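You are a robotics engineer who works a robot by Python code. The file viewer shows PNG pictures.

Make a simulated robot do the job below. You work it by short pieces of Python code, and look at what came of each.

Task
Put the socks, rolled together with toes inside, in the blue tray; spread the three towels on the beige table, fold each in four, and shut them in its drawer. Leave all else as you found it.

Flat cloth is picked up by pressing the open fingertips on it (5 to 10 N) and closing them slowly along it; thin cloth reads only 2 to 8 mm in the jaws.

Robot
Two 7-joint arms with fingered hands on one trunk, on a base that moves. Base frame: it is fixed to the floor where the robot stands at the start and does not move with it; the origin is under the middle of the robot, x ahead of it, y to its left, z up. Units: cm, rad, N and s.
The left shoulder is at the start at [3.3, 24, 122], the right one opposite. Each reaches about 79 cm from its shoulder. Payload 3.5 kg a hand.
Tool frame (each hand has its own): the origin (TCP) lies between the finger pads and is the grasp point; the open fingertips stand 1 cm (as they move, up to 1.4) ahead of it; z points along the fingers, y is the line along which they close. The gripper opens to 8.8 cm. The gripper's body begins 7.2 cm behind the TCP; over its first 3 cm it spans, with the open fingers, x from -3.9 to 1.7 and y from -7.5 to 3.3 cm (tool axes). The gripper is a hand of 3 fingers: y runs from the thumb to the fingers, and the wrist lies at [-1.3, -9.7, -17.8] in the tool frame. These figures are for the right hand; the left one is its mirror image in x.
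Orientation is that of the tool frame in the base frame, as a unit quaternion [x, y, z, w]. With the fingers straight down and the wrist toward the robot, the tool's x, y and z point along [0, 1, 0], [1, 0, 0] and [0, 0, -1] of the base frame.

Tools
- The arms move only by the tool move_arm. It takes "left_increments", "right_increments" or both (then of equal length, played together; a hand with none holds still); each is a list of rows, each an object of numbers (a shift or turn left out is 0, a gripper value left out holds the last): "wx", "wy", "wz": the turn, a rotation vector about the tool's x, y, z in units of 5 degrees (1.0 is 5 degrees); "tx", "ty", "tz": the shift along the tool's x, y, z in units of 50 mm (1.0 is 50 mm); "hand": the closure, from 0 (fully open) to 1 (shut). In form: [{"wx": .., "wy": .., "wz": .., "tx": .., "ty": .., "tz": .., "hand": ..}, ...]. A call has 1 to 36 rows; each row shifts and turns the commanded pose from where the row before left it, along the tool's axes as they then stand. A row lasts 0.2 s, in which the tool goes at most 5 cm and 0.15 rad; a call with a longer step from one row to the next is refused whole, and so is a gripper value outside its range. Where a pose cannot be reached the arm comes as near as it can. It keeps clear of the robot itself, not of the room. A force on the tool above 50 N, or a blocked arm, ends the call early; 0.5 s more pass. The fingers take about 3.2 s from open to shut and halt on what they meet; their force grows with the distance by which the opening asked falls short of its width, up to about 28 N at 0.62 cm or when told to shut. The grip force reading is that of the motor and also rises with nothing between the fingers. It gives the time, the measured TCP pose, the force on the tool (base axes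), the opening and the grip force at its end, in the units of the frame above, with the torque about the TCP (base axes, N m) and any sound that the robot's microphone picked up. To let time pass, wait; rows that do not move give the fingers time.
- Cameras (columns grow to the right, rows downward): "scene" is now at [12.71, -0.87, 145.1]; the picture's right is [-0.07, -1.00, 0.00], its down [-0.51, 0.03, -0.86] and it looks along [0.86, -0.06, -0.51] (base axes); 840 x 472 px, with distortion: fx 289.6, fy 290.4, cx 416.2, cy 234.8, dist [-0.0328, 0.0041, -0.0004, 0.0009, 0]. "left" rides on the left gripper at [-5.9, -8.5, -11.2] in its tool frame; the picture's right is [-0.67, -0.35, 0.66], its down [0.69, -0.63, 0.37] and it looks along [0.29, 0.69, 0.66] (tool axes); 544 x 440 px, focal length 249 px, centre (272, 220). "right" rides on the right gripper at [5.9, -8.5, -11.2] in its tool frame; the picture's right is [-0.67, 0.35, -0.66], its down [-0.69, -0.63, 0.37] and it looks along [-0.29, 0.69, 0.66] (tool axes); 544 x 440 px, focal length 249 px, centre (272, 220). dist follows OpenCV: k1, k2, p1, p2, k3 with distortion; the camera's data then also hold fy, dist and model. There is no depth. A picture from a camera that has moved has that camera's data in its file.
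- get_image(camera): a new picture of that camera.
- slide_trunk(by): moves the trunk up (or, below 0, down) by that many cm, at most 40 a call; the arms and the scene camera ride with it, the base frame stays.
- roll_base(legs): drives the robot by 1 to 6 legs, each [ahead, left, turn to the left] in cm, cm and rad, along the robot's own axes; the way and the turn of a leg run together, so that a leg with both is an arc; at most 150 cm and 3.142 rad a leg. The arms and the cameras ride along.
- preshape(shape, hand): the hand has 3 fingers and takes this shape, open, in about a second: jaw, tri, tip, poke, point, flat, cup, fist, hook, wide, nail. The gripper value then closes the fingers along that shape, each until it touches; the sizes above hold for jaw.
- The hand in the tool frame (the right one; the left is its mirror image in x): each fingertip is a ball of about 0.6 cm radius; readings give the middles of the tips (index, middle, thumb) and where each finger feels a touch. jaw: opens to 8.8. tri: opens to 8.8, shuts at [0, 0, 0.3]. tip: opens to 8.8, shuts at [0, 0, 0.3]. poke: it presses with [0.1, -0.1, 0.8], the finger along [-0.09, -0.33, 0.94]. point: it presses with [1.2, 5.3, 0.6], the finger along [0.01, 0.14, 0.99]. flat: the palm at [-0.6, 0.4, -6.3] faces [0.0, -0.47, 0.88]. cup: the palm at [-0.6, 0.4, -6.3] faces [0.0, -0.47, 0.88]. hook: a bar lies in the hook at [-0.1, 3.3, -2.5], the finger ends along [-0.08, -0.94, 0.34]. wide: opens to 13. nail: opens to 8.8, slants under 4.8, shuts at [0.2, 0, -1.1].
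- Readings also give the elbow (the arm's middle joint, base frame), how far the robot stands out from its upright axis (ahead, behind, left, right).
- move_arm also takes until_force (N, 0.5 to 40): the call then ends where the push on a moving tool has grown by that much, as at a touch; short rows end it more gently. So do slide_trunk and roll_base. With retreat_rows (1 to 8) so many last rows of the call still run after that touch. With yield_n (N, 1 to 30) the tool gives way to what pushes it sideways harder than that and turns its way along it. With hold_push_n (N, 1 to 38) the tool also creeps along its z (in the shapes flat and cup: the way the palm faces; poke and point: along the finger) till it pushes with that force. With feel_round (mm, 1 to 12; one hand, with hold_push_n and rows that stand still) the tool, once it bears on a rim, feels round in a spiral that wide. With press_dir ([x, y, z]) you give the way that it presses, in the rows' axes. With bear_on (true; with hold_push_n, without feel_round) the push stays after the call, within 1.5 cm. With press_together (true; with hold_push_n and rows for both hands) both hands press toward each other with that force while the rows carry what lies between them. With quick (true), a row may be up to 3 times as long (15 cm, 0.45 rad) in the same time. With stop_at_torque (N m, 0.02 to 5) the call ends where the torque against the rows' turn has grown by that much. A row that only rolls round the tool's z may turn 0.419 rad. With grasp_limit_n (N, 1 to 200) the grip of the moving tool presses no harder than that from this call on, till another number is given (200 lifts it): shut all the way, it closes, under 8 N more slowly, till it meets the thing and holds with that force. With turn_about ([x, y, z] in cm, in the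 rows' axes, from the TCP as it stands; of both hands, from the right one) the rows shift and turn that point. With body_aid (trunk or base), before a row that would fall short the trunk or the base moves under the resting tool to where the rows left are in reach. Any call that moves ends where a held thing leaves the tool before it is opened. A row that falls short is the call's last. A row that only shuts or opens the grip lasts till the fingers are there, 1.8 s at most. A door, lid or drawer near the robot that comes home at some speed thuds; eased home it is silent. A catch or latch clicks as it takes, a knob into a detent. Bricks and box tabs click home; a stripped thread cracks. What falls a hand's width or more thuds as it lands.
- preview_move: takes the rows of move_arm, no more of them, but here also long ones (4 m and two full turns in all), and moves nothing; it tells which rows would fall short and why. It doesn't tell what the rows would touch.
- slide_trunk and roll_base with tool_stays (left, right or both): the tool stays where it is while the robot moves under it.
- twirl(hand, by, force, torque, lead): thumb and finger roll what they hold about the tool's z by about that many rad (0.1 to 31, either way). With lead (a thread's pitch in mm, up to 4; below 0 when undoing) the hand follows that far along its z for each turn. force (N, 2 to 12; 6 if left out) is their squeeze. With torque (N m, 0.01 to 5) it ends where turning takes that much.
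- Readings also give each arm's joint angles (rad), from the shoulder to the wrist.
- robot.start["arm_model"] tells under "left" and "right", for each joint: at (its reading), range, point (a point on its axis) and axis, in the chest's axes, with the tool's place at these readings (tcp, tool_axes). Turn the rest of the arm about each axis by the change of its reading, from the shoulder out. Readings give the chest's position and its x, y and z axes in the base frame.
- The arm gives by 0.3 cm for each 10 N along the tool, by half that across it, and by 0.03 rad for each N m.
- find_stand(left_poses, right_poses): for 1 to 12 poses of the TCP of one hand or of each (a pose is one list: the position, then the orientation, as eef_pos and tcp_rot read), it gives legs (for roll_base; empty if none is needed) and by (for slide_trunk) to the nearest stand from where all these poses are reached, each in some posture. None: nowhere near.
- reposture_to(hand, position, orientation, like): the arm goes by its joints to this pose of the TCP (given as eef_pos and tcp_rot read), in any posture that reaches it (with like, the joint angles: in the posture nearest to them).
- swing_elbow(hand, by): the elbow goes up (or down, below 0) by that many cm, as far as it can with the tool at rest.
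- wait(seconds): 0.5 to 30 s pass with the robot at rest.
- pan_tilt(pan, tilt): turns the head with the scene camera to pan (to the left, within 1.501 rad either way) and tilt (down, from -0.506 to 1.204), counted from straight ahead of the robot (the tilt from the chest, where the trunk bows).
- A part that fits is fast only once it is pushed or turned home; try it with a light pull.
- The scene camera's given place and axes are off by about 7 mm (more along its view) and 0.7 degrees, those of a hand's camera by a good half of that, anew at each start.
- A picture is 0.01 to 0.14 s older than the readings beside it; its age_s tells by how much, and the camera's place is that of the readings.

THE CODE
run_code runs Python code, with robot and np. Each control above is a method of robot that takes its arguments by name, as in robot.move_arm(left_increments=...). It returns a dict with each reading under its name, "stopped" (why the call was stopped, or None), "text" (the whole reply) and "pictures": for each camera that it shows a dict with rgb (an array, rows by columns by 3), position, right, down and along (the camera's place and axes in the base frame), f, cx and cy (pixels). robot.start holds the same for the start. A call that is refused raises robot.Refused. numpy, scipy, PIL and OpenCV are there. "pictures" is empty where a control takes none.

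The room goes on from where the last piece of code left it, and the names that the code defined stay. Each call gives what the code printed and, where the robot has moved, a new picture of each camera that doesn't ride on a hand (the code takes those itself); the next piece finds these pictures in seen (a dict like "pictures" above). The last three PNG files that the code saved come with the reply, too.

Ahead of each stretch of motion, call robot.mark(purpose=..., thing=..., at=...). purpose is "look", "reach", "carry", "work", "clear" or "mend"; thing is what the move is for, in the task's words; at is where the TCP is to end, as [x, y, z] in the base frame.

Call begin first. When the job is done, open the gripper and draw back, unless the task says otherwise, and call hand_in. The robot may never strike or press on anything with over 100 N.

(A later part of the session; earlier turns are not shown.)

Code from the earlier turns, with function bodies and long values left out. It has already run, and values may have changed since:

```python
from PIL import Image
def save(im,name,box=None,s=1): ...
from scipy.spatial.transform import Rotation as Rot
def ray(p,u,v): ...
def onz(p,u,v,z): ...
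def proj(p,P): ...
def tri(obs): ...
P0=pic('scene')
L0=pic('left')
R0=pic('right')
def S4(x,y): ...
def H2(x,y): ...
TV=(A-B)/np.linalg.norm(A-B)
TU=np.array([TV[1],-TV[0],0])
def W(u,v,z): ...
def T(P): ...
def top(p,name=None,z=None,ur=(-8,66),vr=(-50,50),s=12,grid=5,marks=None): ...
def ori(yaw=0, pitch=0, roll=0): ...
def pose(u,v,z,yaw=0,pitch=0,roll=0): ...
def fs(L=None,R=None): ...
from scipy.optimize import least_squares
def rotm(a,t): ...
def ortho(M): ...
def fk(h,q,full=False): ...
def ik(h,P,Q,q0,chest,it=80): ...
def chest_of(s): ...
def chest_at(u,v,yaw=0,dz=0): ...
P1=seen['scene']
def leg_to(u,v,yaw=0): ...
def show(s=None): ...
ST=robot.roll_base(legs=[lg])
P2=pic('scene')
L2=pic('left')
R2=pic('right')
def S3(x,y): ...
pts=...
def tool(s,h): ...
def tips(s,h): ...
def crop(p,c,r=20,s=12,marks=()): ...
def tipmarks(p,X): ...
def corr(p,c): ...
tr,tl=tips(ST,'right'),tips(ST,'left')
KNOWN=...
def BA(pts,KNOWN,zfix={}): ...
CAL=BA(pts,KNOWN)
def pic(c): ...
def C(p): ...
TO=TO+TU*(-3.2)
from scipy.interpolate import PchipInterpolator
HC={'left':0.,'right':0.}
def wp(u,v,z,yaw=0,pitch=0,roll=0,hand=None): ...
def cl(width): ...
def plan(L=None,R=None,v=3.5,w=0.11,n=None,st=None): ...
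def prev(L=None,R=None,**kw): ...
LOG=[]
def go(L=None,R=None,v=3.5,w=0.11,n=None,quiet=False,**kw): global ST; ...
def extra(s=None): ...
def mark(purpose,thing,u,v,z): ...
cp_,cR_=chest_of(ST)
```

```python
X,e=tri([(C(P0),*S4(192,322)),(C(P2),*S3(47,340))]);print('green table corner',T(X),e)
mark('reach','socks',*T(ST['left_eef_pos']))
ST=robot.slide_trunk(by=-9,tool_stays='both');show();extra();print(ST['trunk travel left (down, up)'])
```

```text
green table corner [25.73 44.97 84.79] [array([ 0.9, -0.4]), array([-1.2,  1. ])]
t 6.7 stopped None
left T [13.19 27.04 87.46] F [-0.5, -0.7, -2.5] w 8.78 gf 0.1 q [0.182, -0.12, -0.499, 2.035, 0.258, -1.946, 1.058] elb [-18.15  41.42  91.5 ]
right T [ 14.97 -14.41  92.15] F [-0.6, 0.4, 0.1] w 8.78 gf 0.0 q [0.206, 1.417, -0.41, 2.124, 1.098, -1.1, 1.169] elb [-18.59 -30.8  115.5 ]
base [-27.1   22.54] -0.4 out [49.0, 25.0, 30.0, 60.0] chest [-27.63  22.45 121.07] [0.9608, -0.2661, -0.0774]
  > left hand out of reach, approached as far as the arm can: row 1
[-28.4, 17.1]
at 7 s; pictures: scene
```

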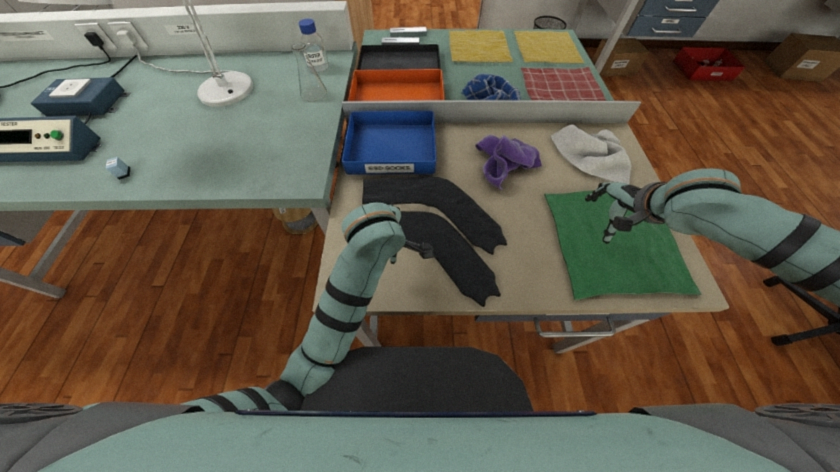

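```python
Lp=[wp(30.5,33.2,96,-90,hand=cl(5))];Rp=[wp(17.5,5.5,96,36.6,hand=cl(5))]
r=prev(Lp,Rp)
if 'fall short' not in r['text']:
    mark('reach','socks',32.2,33.2,88)
    go(Lp,Rp)
    ST=robot.slide_trunk(by=-8);show();extra();print(ST['trunk travel left (down, up)'],ST['left_fingertips'],ST['right_fingertips'])
```

```text
15 rows: every row is in reach
left fingertips at the last pose, as now bent (base frame): [[109.7, 14.3, 95.9], [111.0, 13.9, 95.8], [112.8, 23.8, 96.0]]
right fingertips at the last pose, as now bent (base frame): [[96.1, -2.2, 95.9], [96.7, -3.4, 95.8], [87.1, -6.3, 96.0]]
rows 15 t 10.7 stopped None
  left [30.45 33.27 96.02] err 0.09 0.4 F [-0.6, 0.8, -1.5] w 4.94 gf 0.1 elb [  4.6   51.52 107.6 ]
  right [17.53  5.54 96.07] err 0.09 0.4 F [-1.8, 0.2, 1.5] w 4.94 gf 0.0 elb [ -6.22 -24.45 110.4 ]
  > left joints allow a turn about the tool's z of: [0.524, -3.316]
  > right joints allow a turn about the tool's z of: [1.222, -2.443]
t 12.3 stopped None
left T [30.41 33.35 88.17] F [-0.6, 0.2, -1.6] w 4.94 gf 0.2 q [1.1, 0.585, -0.518, 1.262, 2.002, -1.784, -0.391] elb [ 6.45 56.17 99.9 ]
right T [17.48  5.56 88.22] F [-1.3, 0.7, 0.8] w 4.94 gf 0.0 q [0.88, 1.215, -0.81, 2.257, 1.323, -1.246, 0.946] elb [ -3.98 -26.22 105.7 ]
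base [-27.1   22.54] -0.4 out [64.0, 25.0, 42.0, 55.0] chest [-24.67  22.58 112.59] [0.9498, -0.2632, -0.169]
[-20.4, 25.1] [[-0.52, 3.08, 0.31], [0.92, 3.08, 0.37], [-0.08, -3.23, 0.12]] [[0.49, 3.19, 0.32], [-0.89, 3.05, 0.29], [0.04, -3.14, 0.21]]
at 12 s; pictures: scene
```

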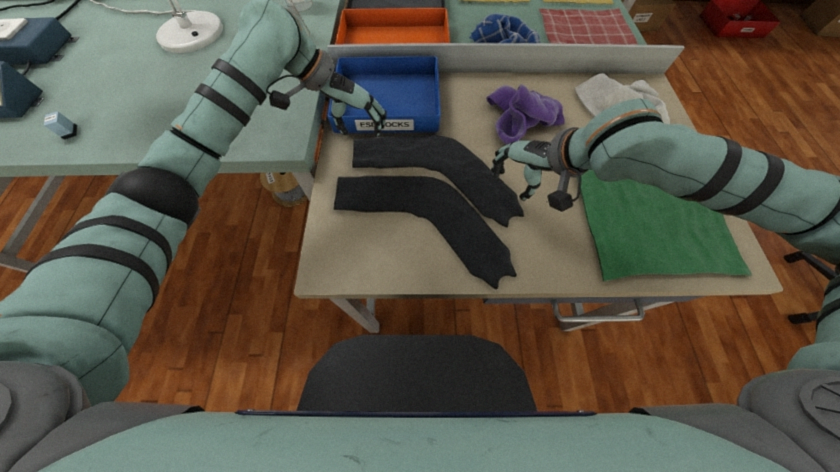

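```python
def snap(n=''):
    global PS,PL,PR
    PS=pic('scene');PL=pic('left');PR=pic('right');SN[n]=(PS,PL,PR,ST)
SN={}
snap('a')
print(T(PS['position']),T(C(P2)['position']))
for z in(20,40,60,70,80): print(z,T(onz(PS,417,335,z)),T(onz(C(P2),417,348,z)))
mk=[T(x) for x in tips(ST,'left')]+[T(x) for x in tips(ST,'right')]
save(np.hstack([PL['rgb'],PR['rgb']]),'l.png',s=1.4)
ims=[top(p,z=80.4,ur=(-2,42),vr=(-5,47),s=12,marks=mk) for p in (PS,PL,PR)]
Image.fromarray(np.vstack([np.hstack(ims[:2]),np.hstack([ims[2],ims[2]*0])])).save('t.png')
```

```text
[-12.49  22.21 130.88] [-17.45  22.13 141.57]
20 [-0.51 22.56 20.  ] [ 3.13 22.58 20.  ]
40 [-2.67 22.5  40.  ] [-0.25 22.5  40.  ]
60 [-4.83 22.44 60.  ] [-3.64 22.43 60.  ]
70 [-5.91 22.41 70.  ] [-5.33 22.4  70.  ]
80 [-6.99 22.37 80.  ] [-7.02 22.36 80.  ]
at 12 s; pictures: l.png, t.png
```

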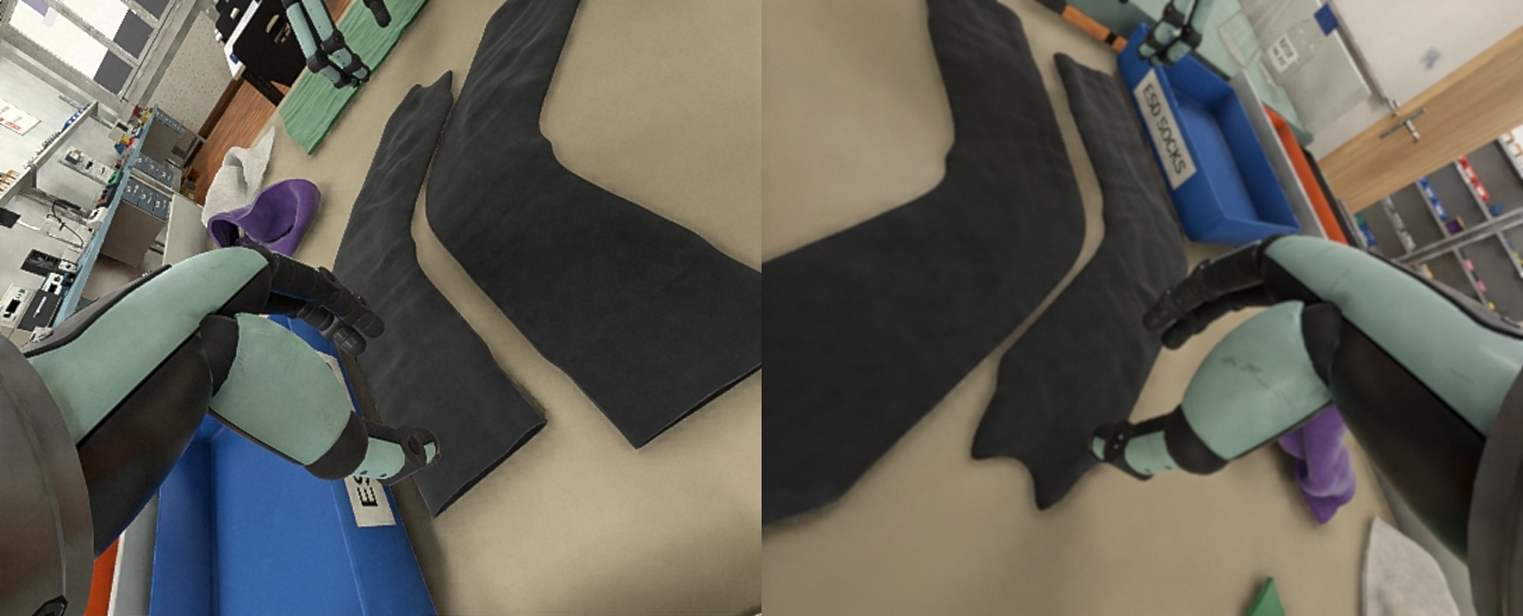

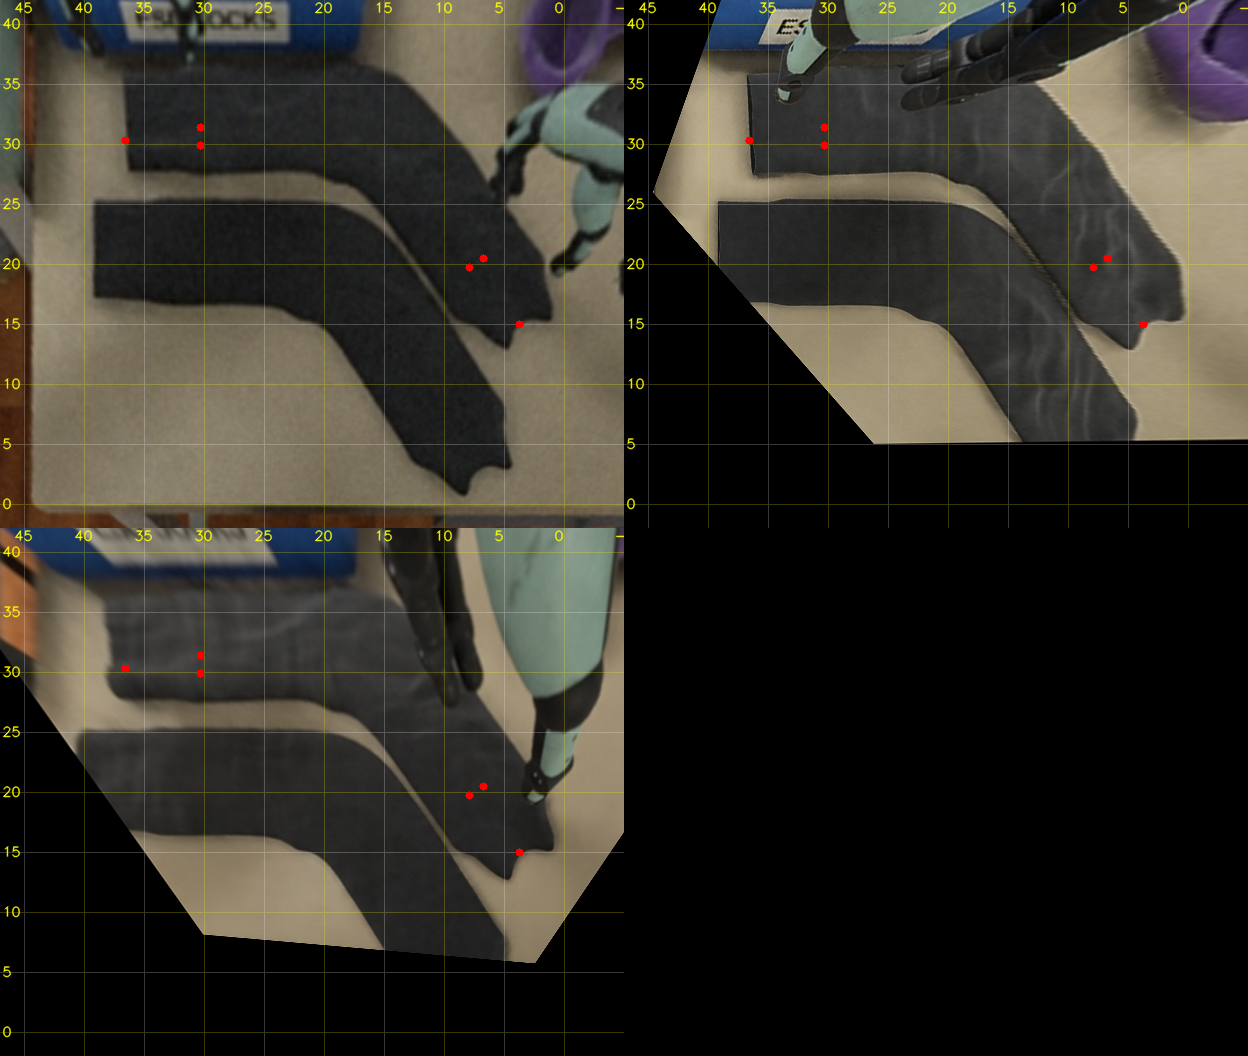

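```python
def press_close(hands,f=7,pre=4,rows=12,to=1.0,post=2,**kw):
    global ST
    a={}
    for h in hands:
        a[h+'_increments']=[dict(tz=0.)]*pre+[dict(hand=float(HC[h]+(to-HC[h])*(i+1)/rows)) for i in range(rows)]+[dict(tz=0.)]*post
    ST=robot.move_arm(**a,hold_push_n=f,**kw);LOG.append(ST)
    for h in hands: HC[h]=to
    rep(hands)
def rep(hands=('left','right')):
    print('t',ST['time_s'],'stopped',ST['stopped'])
    for h in hands: print(' ',h,T(ST[h+'_eef_pos']),'F',ST[h+'_contact_force'],'w',ST[h+'_width'],'gf',ST[h+'_finger_force'],'tips',ST[h+'_fingertips'])
    extra()
mark('reach','socks',31.9,32.4,81.3)
go([wp(31.9,32.4,84,-90),wp(31.9,32.4,81.9,-90)],[wp(18.3,6.1,84,36.6),wp(18.3,6.1,81.9,36.6)],v=[2.5,1.2])
press_close(['left','right'],7,pre=5)
snap('b');save(np.hstack([PL['rgb'],PR['rgb']]),'l.png',s=1.4)
```

```text
rows 4 t 13.6 stopped None
  left [31.91 32.36 81.78] err 0.13 0.4 F [-1.1, -1.6, 0.6] w 4.94 gf 0.0 elb [ 6.44 53.16 98.1 ]
  right [18.31  6.03 81.72] err 0.19 0.3 F [-2.5, 1.1, 2.4] w 4.94 gf 0.1 elb [ -4.44 -24.9  101.4 ]
  > left joints allow a turn about the tool's z of: [0.524, -3.316]
  > right joints allow a turn about the tool's z of: [1.222, -4.712]
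t 21.7 stopped None
  left [31.88 32.28 81.03] F [-2.4, -2.1, 6.4] w 0.61 gf 28.3 tips [[-0.36, 1.01, 0.16], [0.9, 0.66, 0.23], [-0.01, -0.23, 0.04]]
  right [18.25  6.16 81.08] F [-0.6, 2.0, 7.9] w 0.27 gf 26.9 tips [[0.47, 0.69, 0.29], [-1.03, 0.68, 0.21], [-0.03, 0.06, 0.02]]
  > left joints allow a turn about the tool's z of: [0.524, -3.316]
  > right joints allow a turn about the tool's z of: [1.222, -4.712]
at 22 s; pictures: scene, l.png
```

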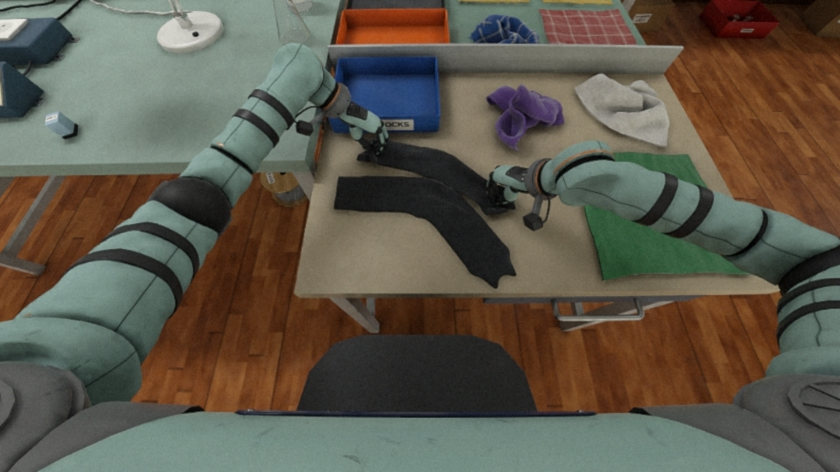

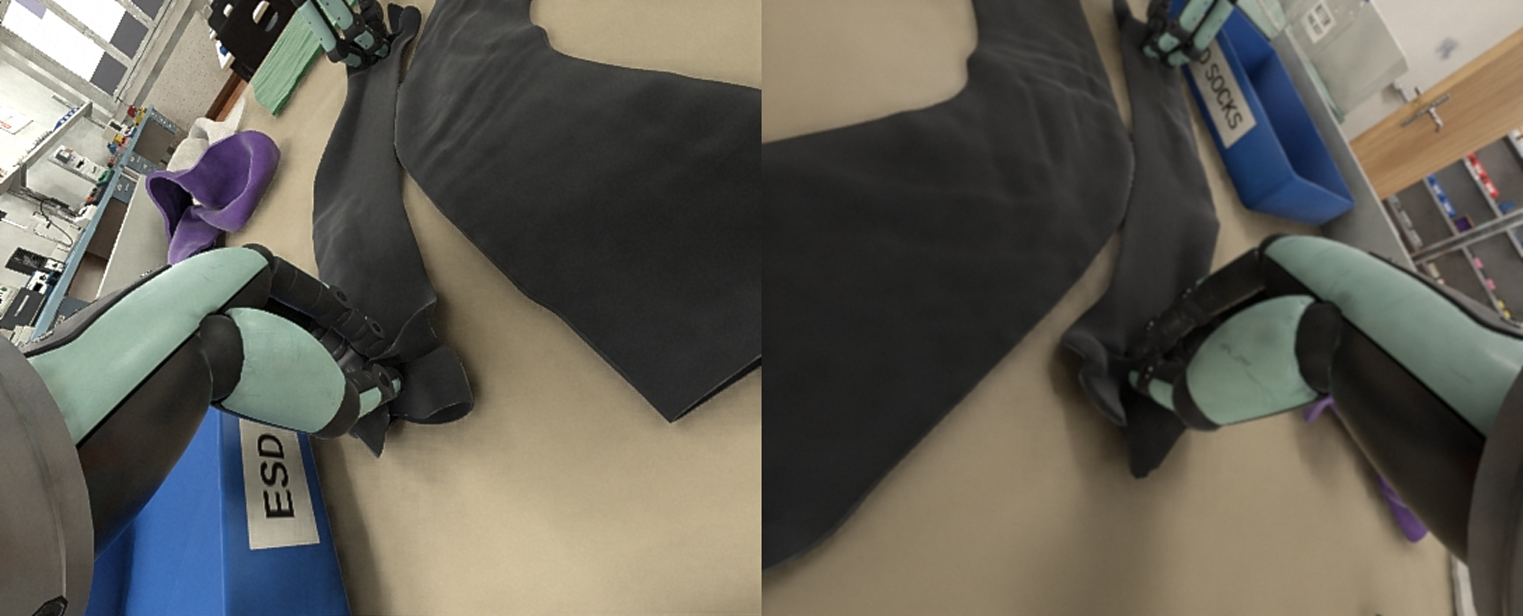

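```python
mark('carry','socks',20.9,32.2,82.2)
go([wp(31.6,30.5,85.5,-90),wp(29.7,27.8,93.5,-90)],[wp(19.3,6.9,85.5,36.6),wp(18.6,6.2,93.5,36.6)],v=[1.5,2])
snap('c');save(np.hstack([PL['rgb'],PR['rgb']]),'l.png',s=1.4);save(PS['rgb'],'a.png',(290,60,590,310),4)
```

```text
rows 8 t 24.5 stopped None
  left [29.73 27.86 93.21] err 0.3 0.3 F [-2.1, -1.4, -1.8] w 0.3 gf 28.1 elb [  8.49  53.61 102.5 ]
  right [18.7   6.14 93.23] err 0.3 0.1 F [-1.0, 1.3, 0.9] w 0.19 gf 28.3 elb [ -2.24 -25.75 108.6 ]
  > left joints allow a turn about the tool's z of: [1.047, -2.269]
  > right joints allow a turn about the tool's z of: [1.222, -1.92]
at 25 s; pictures: scene, l.png, a.png
```

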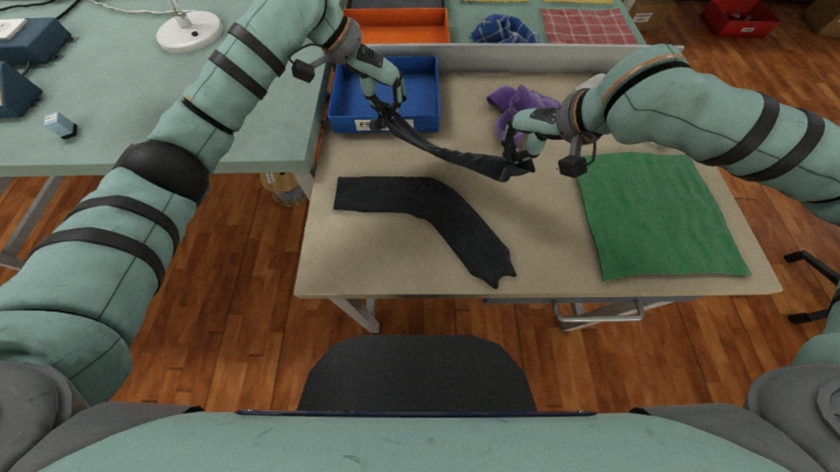

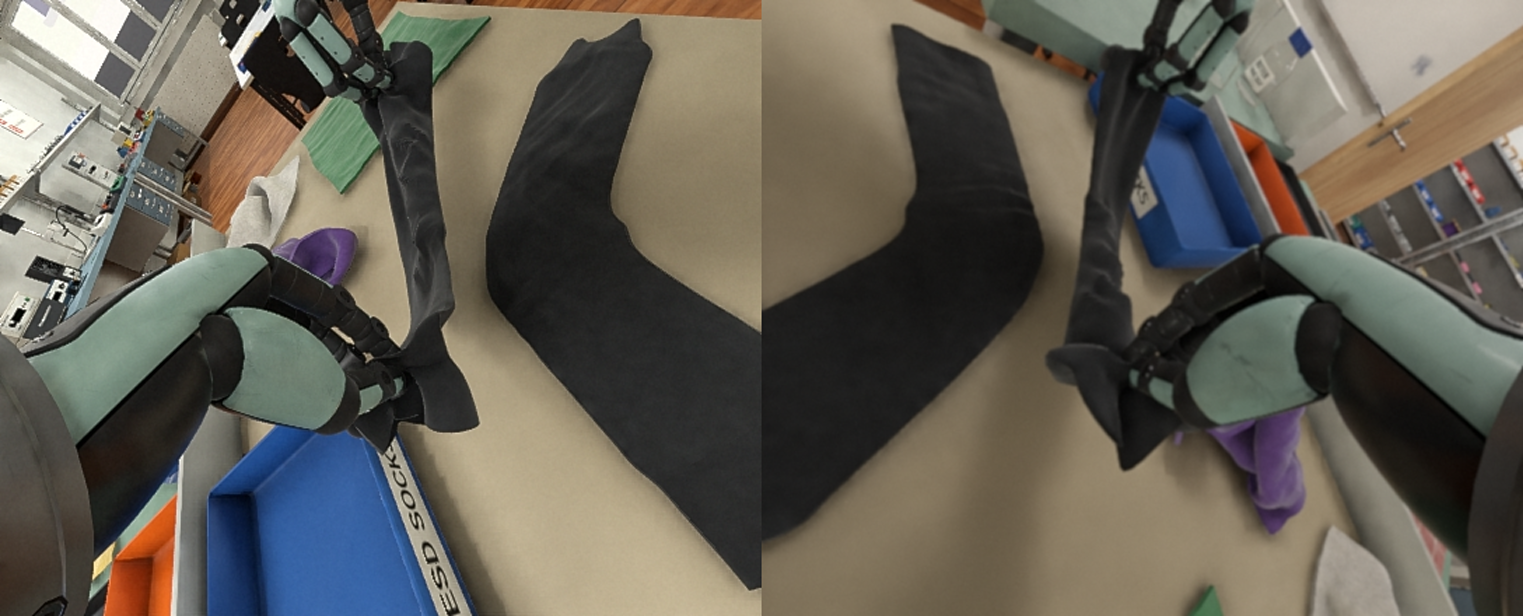

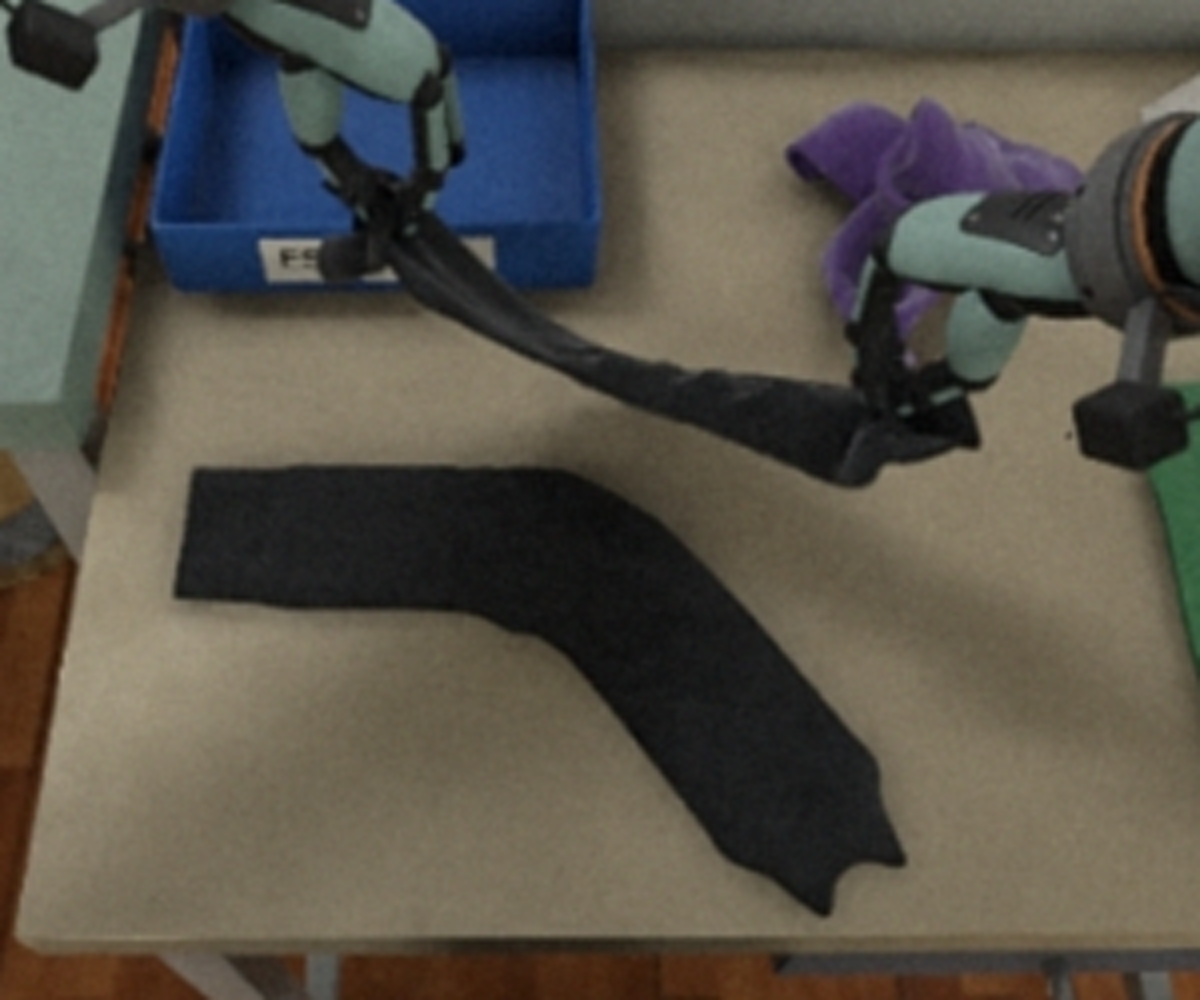

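```python
nn=np.array([.887,-.46]);tl=np.array([20.9,32.2]);tr_=np.array([8.5,11.3])
seq=[(4.5,89),(1.0,84.7),(0,82.0)]
go([wp(*(tl+o*nn),z,-90) for o,z in seq],[wp(*(tr_+o*nn),z,36.6) for o,z in seq],v=[2,1.5,1])
snap('d');save(np.hstack([PL['rgb'],PR['rgb']]),'l.png',s=1.4);top(PS,'t.png',z=80.6,ur=(-2,42),vr=(-5,47),s=20);
```

```text
rows 11 t 27.4 stopped None
  left [20.93 32.24 81.96] err 0.06 0.0 F [0.2, -1.8, 0.6] w 0.3 gf 27.8 elb [ 0.27 59.88 93.8 ]
  right [ 8.46 11.33 81.99] err 0.05 0.3 F [-0.4, 2.2, 1.0] w 0.19 gf 28.4 elb [ -4.37 -23.63  98.9 ]
  > left joints allow a turn about the tool's z of: [3.84, -2.443]
  > right joints allow a turn about the tool's z of: [0.873, -5.236]
at 28 s; pictures: scene, l.png, t.png
```

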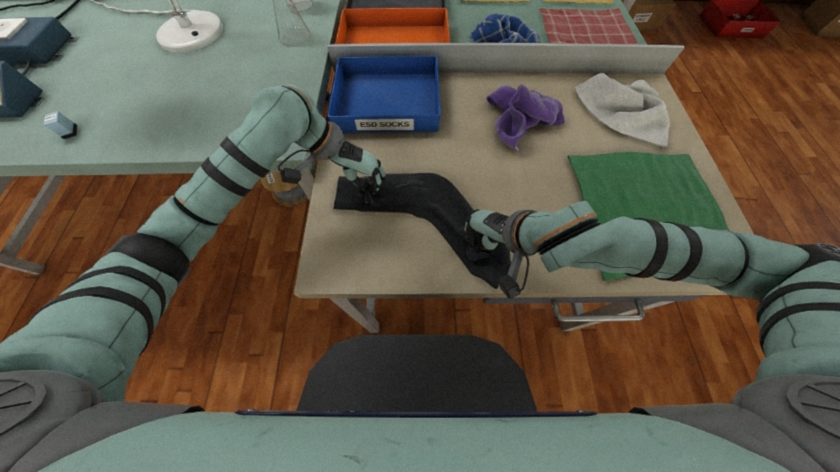

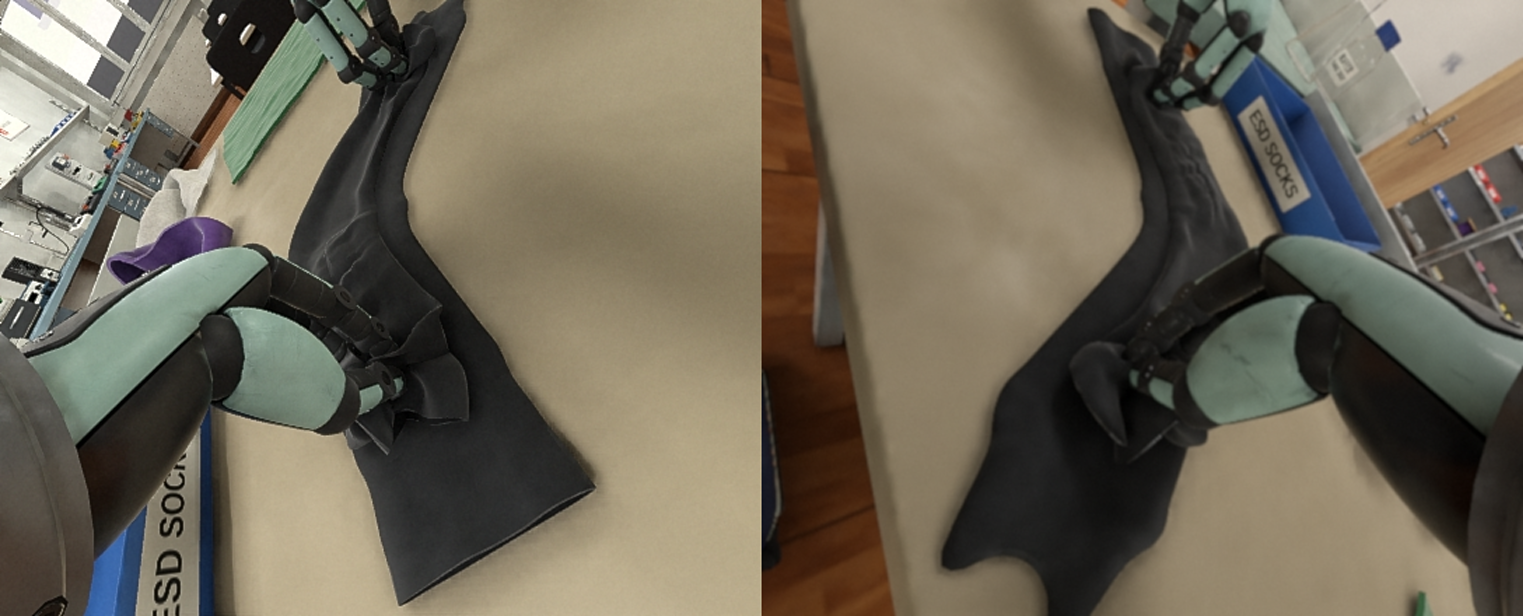

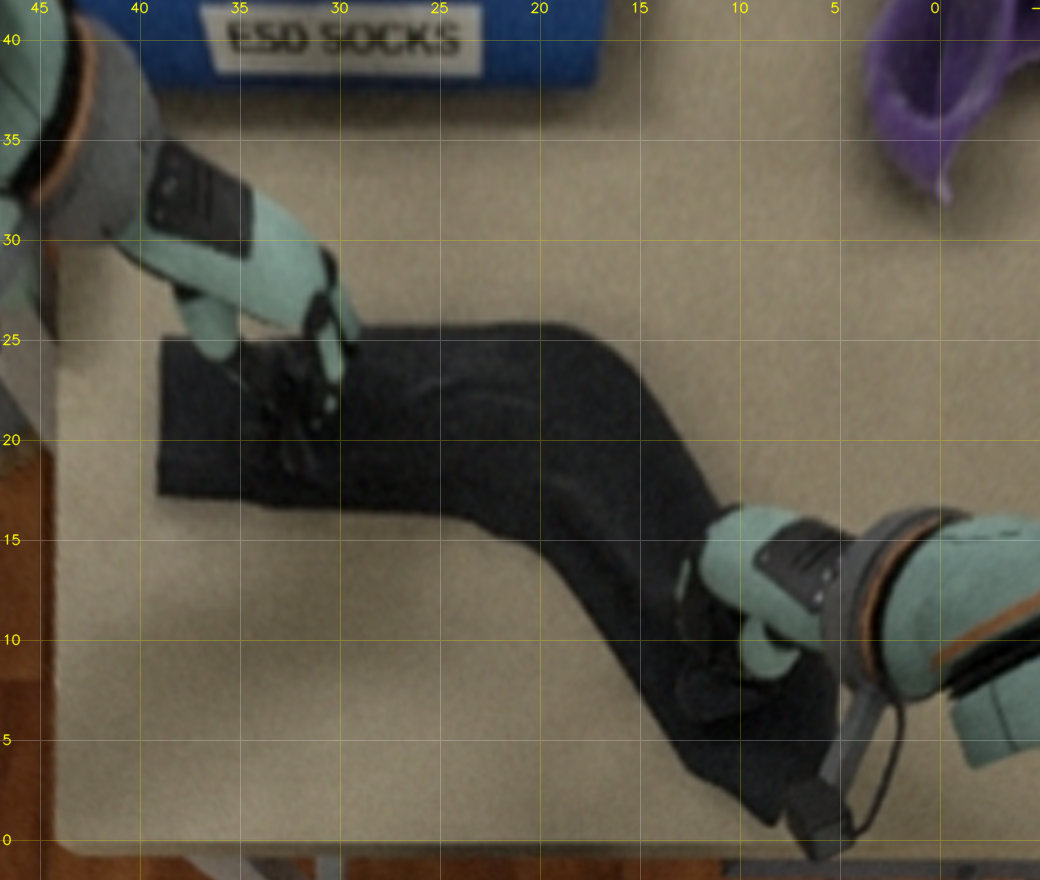

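```python
mark('clear','socks',20.3,36.5,87)
df=np.array([np.cos(np.radians(36.6)),np.sin(np.radians(36.6))])
a=tl-0.7*nn+[0,.3];b=tr_-0.7*nn-.5*df
go([wp(*a,81.9,-90),wp(*(a+[0,3.0]),82.1,-90,hand=cl(5.5)),wp(*(a+[0,3.5]),88,-90)],
   [wp(*b,81.9,36.6),wp(*(b-3*df),82.1,36.6,hand=cl(5.5)),wp(*(b-3.5*df),88,36.6)],n=[2,10,4])
snap('e');save(np.hstack([PL['rgb'],PR['rgb']]),'l.png',s=1.4);top(PS,'t.png',z=80.8,ur=(-2,42),vr=(-5,47),s=20);
```

```text
rows 16 t 31.3 stopped None
  left [20.38 35.98 83.24] err 4.77 0.0 F [-1.8, -0.2, -1.9] w 5.28 gf 0.1 elb [-0.78 62.6  94.9 ]
  right [ 5.74 10.21 81.9 ] err 6.27 0.3 F [-1.7, 0.3, -0.8] w 5.32 gf 0.1 elb [-24.52   3.75  82.4 ]
  > right hand out of reach, approached as far as the arm can: row 13 (row 13: joint 4 at its end (1 is at the shoulder); short by 1.1 cm and 0.0 rad)
  > left joints allow a turn about the tool's z of: [3.84, -2.618]
  > right joints allow a turn about the tool's z of: [0.0, -5.236]
at 31 s; pictures: scene, l.png, t.png
```

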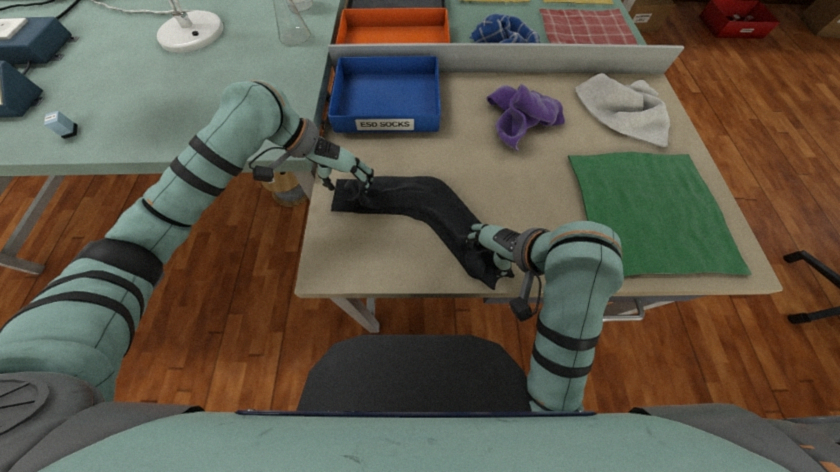

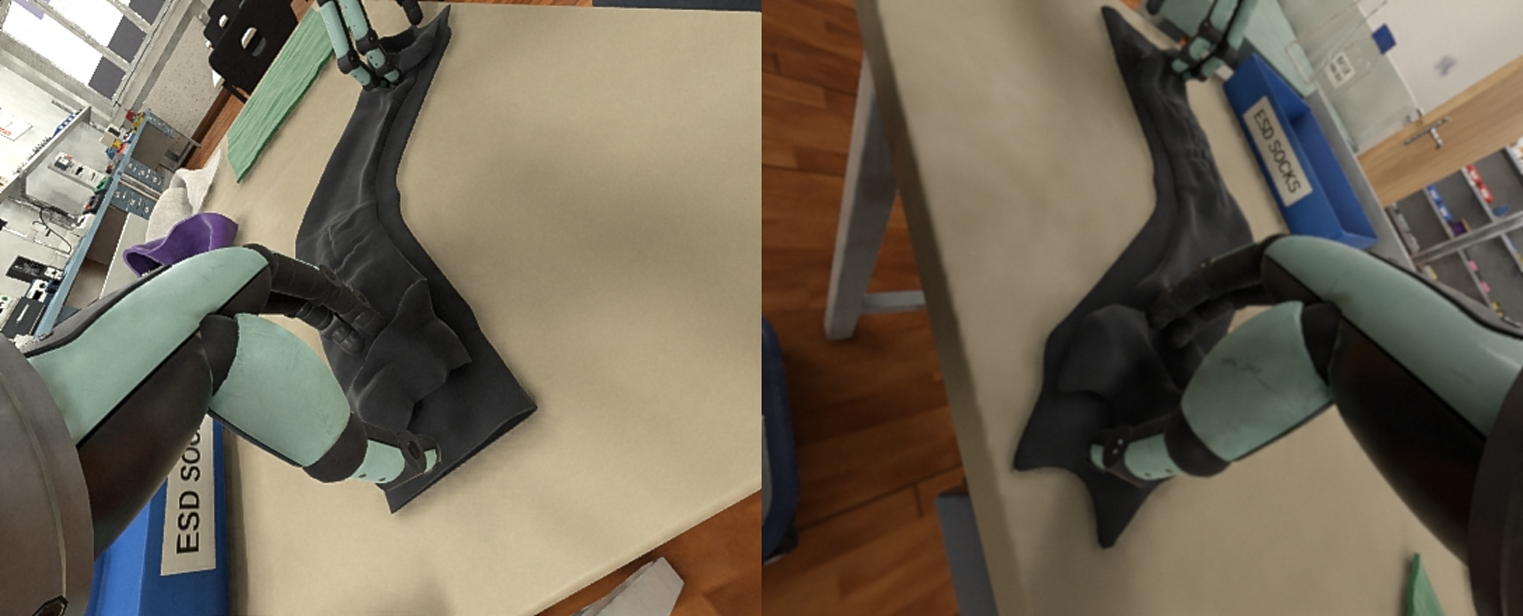

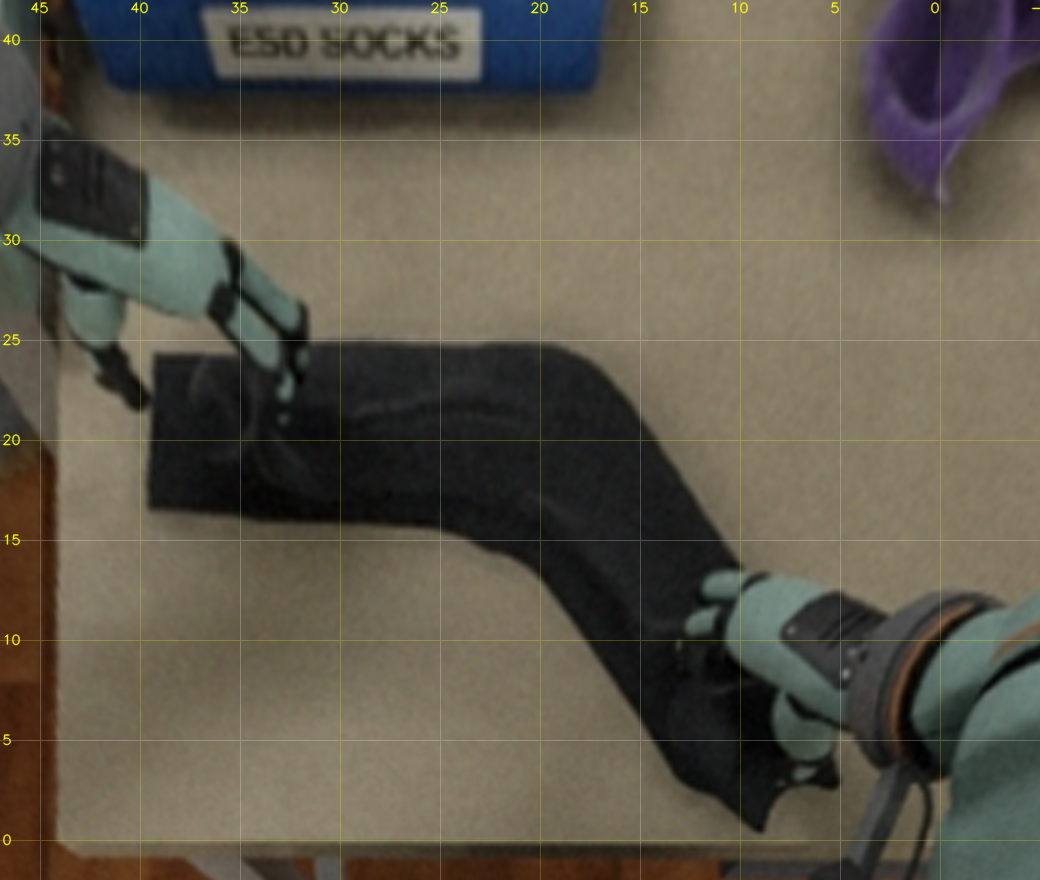

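```python
def chest_moved(du=0,dv=0,s=None):
    p,R=chest_of(s or ST);return p+du*TU+dv*TV,R
QN={'left':[.8,.5,-.4,1.5,1.5,-1.7,0.],'right':[.7,1.,-.8,1.8,1.1,-1.2,.7]}
def chk(lst,c):
    for h,a in lst:
        q,e,er,p_=ik(h,W(*a[:3]),ori(*a[3:]),QN[h],c)
        print(h,a,q,'ERR' if e>.3 or er>.02 else 'ok',round(e,1),'elb',T(p_[3]))
for du in(-6,-10):
    print(du);chk([('right',(4,8,81,36,25)),('right',(4,8,86,36,25)),('right',(12,13,84,36,-50)),('right',(18,18,84,60,-50)),('right',(20,26,84,90,-45)),('right',(20,34,84,90,-45)),('left',(20,20,82,-90,-50)),('left',(20,26,82,-90,-50)),('left',(20,36,84,-90,30))],chest_moved(du))
prev([wp(20.4,37,91,-90)],[wp(9,12,89,36.6,-12)]);
```

```text
-6
right (4, 8, 81, 36, 25) [ 0.09  1.   -0.6   2.4   0.32 -0.73  0.85] ok 0.0 elb [-25.56 -25.64  94.29]
right (4, 8, 86, 36, 25) [-0.09  0.12 -0.    2.46  1.09 -1.47 -0.03] ERR 1.2 elb [-31.99  -4.74  82.44]
right (12, 13, 84, 36, -50) [ 1.35  0.57 -1.16  1.44  2.14 -2.16  1.22] ok 0.0 elb [  3.21  -7.8  104.73]
right (18, 18, 84, 60, -50) [ 1.47  0.27 -1.16  0.97  2.01 -2.15  0.66] ok 0.0 elb [  4.2    2.04 105.54]
right (20, 26, 84, 90, -45) [ 1.56  0.01 -1.13  0.68  1.81 -1.97  0.03] ok 0.0 elb [  2.49  10.19 106.43]
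right (20, 34, 84, 90, -45) [ 1.75 -0.27 -1.46  0.25  2.11 -1.74 -0.18] ERR 2.1 elb [ -1.84  18.52 108.94]
left (20, 20, 82, -90, -50) [ 1.49 -0.13 -0.87  0.51  1.5  -2.06 -0.03] ok 0.0 elb [  0.74  32.41 104.49]
left (20, 26, 82, -90, -50) [ 1.33  0.11 -0.88  0.93  1.63 -2.27  0.17] ok 0.0 elb [  2.36  40.27 101.05]
left (20, 36, 84, -90, 30) [ 0.73  0.5  -0.15  1.29  2.23 -1.76 -0.75] ok 0.0 elb [-6.89 57.82 91.07]
-10
right (4, 8, 81, 36, 25) [ 0.21  0.98 -0.6   2.3   0.44 -0.72  0.79] ok 0.0 elb [-26.39 -25.01  93.92]
right (4, 8, 86, 36, 25) [ 0.28  1.06 -0.55  2.42  0.57 -0.85  0.89] ok 0.0 elb [-24.52 -26.35  96.42]
right (12, 13, 84, 36, -50) [ 1.38  0.49 -1.14  1.2   2.11 -2.16  1.07] ok 0.0 elb [ -0.16  -5.23 105.1 ]
right (18, 18, 84, 60, -50) [ 1.55  0.11 -1.11  0.54  1.9  -2.06  0.36] ok 0.0 elb [ -0.46   7.34 106.8 ]
right (20, 26, 84, 90, -45) [ 1.69 -0.13 -1.32  0.25  1.97 -1.77 -0.31] ERR 1.0 elb [ -3.35  14.93 108.61]
right (20, 34, 84, 90, -45) [ 1.76 -0.23 -1.55  0.25  2.17 -1.66 -0.26] ERR 4.2 elb [ -5.04  17.61 109.27]
left (20, 20, 82, -90, -50) [ 1.65 -0.15 -1.33  0.25  1.89 -1.79 -0.27] ERR 1.7 elb [ -3.61  30.35 107.33]
left (20, 26, 82, -90, -50) [ 1.48 -0.02 -0.84  0.48  1.46 -2.01 -0.19] ok 0.0 elb [ -1.77  35.37 104.73]
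left (20, 36, 84, -90, 30) [ 0.87  0.46 -0.14  1.03  2.23 -1.81 -0.84] ok 0.0 elb [-7.35 55.67 93.52]
3 rows: right hand would fall short: row 1 (row 1: the arm would meet the robot's body; short by 1.8 cm and 0.052 rad; another posture of the arm reaches the last pose; with body_aid the robot looks for a place from which the rows are in reach)
left fingertips at the last pose, as now bent (base frame): [[101.2, 22.1, 90.7], [102.7, 21.8, 90.6], [103.7, 28.4, 90.8]]
right fingertips at the last pose, as now bent (base frame): [[87.9, 5.6, 88.0], [88.4, 4.3, 88.0], [82.0, 2.8, 89.5]]
at 31 s; pictures: scene
```

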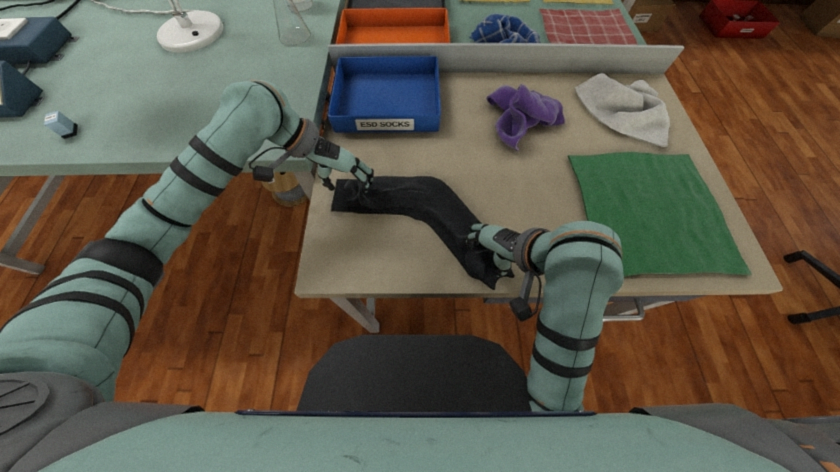

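```python
mark('clear','socks',7,11,88)
ST=robot.swing_elbow(hand='right',by=17);show();extra()
Lp=[wp(20.4,37,91,-90)];Rp=[wp(8,11.5,88,36.6,-8)]
r=prev(Lp,Rp)
if 'fall short' not in r['text']:
    go(Lp,Rp,v=2)
    ST=robot.roll_base(legs=[leg_to(-35,29)]);show();extra()
    snap('f');save(np.hstack([PL['rgb'],PR['rgb']]),'l.png',s=1.4);top(PS,'t.png',z=80.8,ur=(-2,42),vr=(-5,47),s=20);
```

```text
t 31.8 stopped None
left T [20.38 35.96 83.24] F [-1.8, -0.2, -2.0] w 5.28 gf 0.1 q [0.768, 0.733, -0.497, 1.735, 1.927, -1.684, -0.295] elb [-0.78 62.6  94.8 ]
right T [ 5.74 10.22 81.9 ] F [-1.8, 0.3, -0.8] w 5.32 gf 0.1 q [-0.04, -0.159, -0.178, 2.515, 0.923, -2.208, 0.286] elb [-24.43   3.78  82.4 ]
base [-27.1   22.54] -0.4 out [54.0, 25.0, 48.0, 30.0] chest [-24.76  22.69 112.55] [0.9498, -0.2633, -0.1686]
  > right hand out of reach, approached as far as the arm can: row 1
3 rows: right hand would fall short: row 1, 2, 3 (row 1: the arm would meet the robot's body; short by 2.2 cm and 0.052 rad; another posture of the arm reaches the last pose; with body_aid the robot looks for a place from which the rows are in reach)
left fingertips at the last pose, as now bent (base frame): [[101.2, 22.2, 90.7], [102.7, 21.8, 90.6], [103.7, 28.5, 90.8]]
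right fingertips at the last pose, as now bent (base frame): [[86.9, 5.4, 87.2], [87.4, 4.1, 87.2], [80.9, 2.5, 88.3]]
at 32 s; pictures: scene
```

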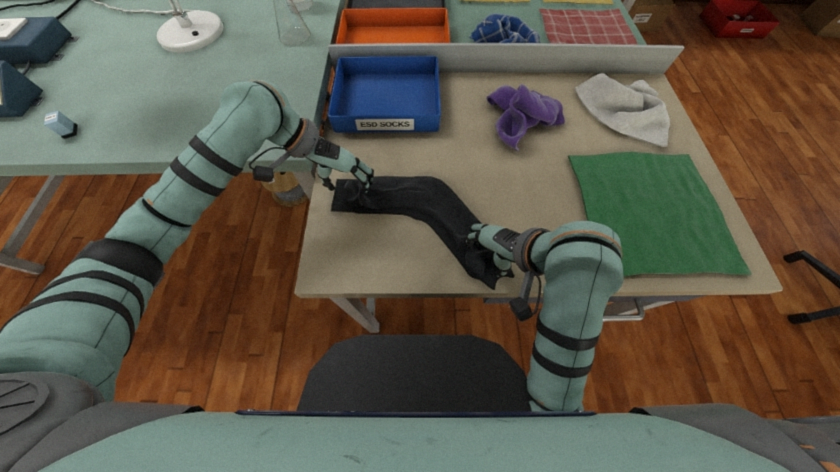

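```python
ST=robot.roll_base(legs=[leg_to(-35,29)],tool_stays='both');show();extra()
Lp=[wp(20.4,37,91,-90)];Rp=[wp(6,10.3,88,36.6,0)]
r=prev(Lp,Rp)
```

```text
t 34.6 stopped None
left T [20.19 35.87 83.26] F [-2.0, 0.2, -0.8] w 5.28 gf 0.1 q [1.028, 0.492, -0.567, 1.297, 1.859, -1.669, -0.417] elb [-2.88 60.79 96.9 ]
right T [ 5.52 10.09 81.88] F [-1.7, 1.0, 0.4] w 5.32 gf 0.0 q [0.234, -0.052, 0.164, 2.293, 1.201, -2.29, 0.276] elb [-24.24   6.52  82.1 ]
base [-35.37  28.54] -0.0 out [62.0, 25.0, 40.0, 32.0] chest [-32.75  29.02 112.55] [0.9515, -0.2565, -0.1697]
3 rows: every row is in reach
left fingertips at the last pose, as now bent (base frame): [[101.3, 22.2, 90.7], [102.7, 21.8, 90.6], [103.7, 28.5, 90.8]]
right fingertips at the last pose, as now bent (base frame): [[84.7, 4.9, 87.8], [85.2, 3.6, 87.8], [78.7, 2.0, 87.9]]
at 35 s; pictures: scene
```

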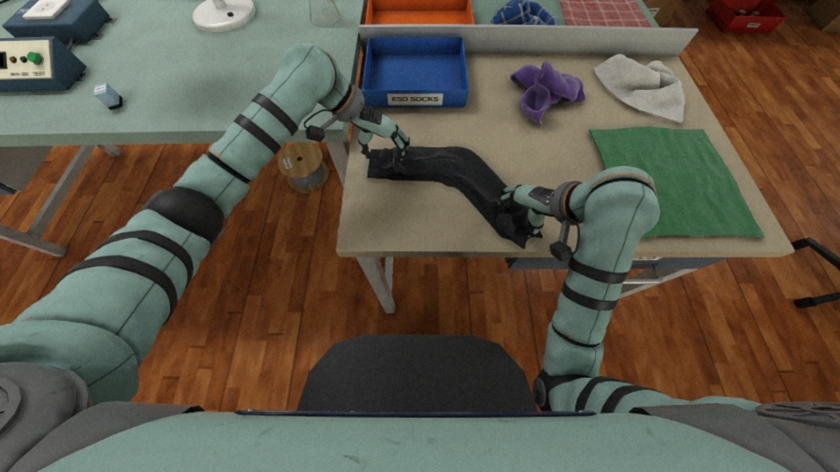

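```python
mark('clear','socks',6,10.3,87)
ST=robot.swing_elbow(hand='right',by=15);show();extra()
Lp=[wp(20.4,37,91,-90)];Rp=[wp(5.5,9.5,87,36.6,0)]
r=prev(Lp,Rp)
if 'fall short' not in r['text']:
    go(Lp,Rp,v=2)
    snap('f');save(np.hstack([PL['rgb'],PR['rgb']]),'l.png',s=1.4);top(PS,'t.png',z=80.8,ur=(-2,42),vr=(-5,47),s=20);
```

```text
t 36.2 stopped None
left T [20.18 35.84 83.29] F [-1.2, -0.8, -1.4] w 5.28 gf 0.1 q [1.028, 0.494, -0.567, 1.3, 1.859, -1.669, -0.415] elb [-2.91 60.89 96.8 ]
right T [ 5.51 10.04 81.89] F [-1.0, -0.3, 0.8] w 5.32 gf 0.1 q [0.401, 1.031, -0.503, 2.307, 1.154, -1.349, 0.778] elb [-19.35 -19.2   96.41]
base [-35.37  28.53] -0.0 out [62.0, 25.0, 40.0, 56.0] chest [-32.75  28.95 112.54] [0.9515, -0.2564, -0.1699]
3 rows: every row is in reach
left fingertips at the last pose, as now bent (base frame): [[101.3, 22.2, 90.7], [102.7, 21.9, 90.6], [103.7, 28.5, 90.8]]
right fingertips at the last pose, as now bent (base frame): [[84.1, 4.3, 86.7], [84.7, 3.0, 86.7], [78.0, 1.4, 86.8]]
rows 4 t 38.2 stopped None
  left [20.31 37.14 91.01] err 0.17 0.2 F [-0.5, -0.7, -2.0] w 5.28 gf 0.1 elb [ -1.32  62.66 100.9 ]
  right [ 5.44  9.57 87.03] err 0.1 0.4 F [-0.3, 0.4, 0.6] w 5.32 gf 0.0 elb [-17.81 -20.65  99.9 ]
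  > left joints allow a turn about the tool's z of: [1.222, -2.269]
  > right joints allow a turn about the tool's z of: [1.047, -4.887]
at 38 s; pictures: scene, l.png, t.png
```

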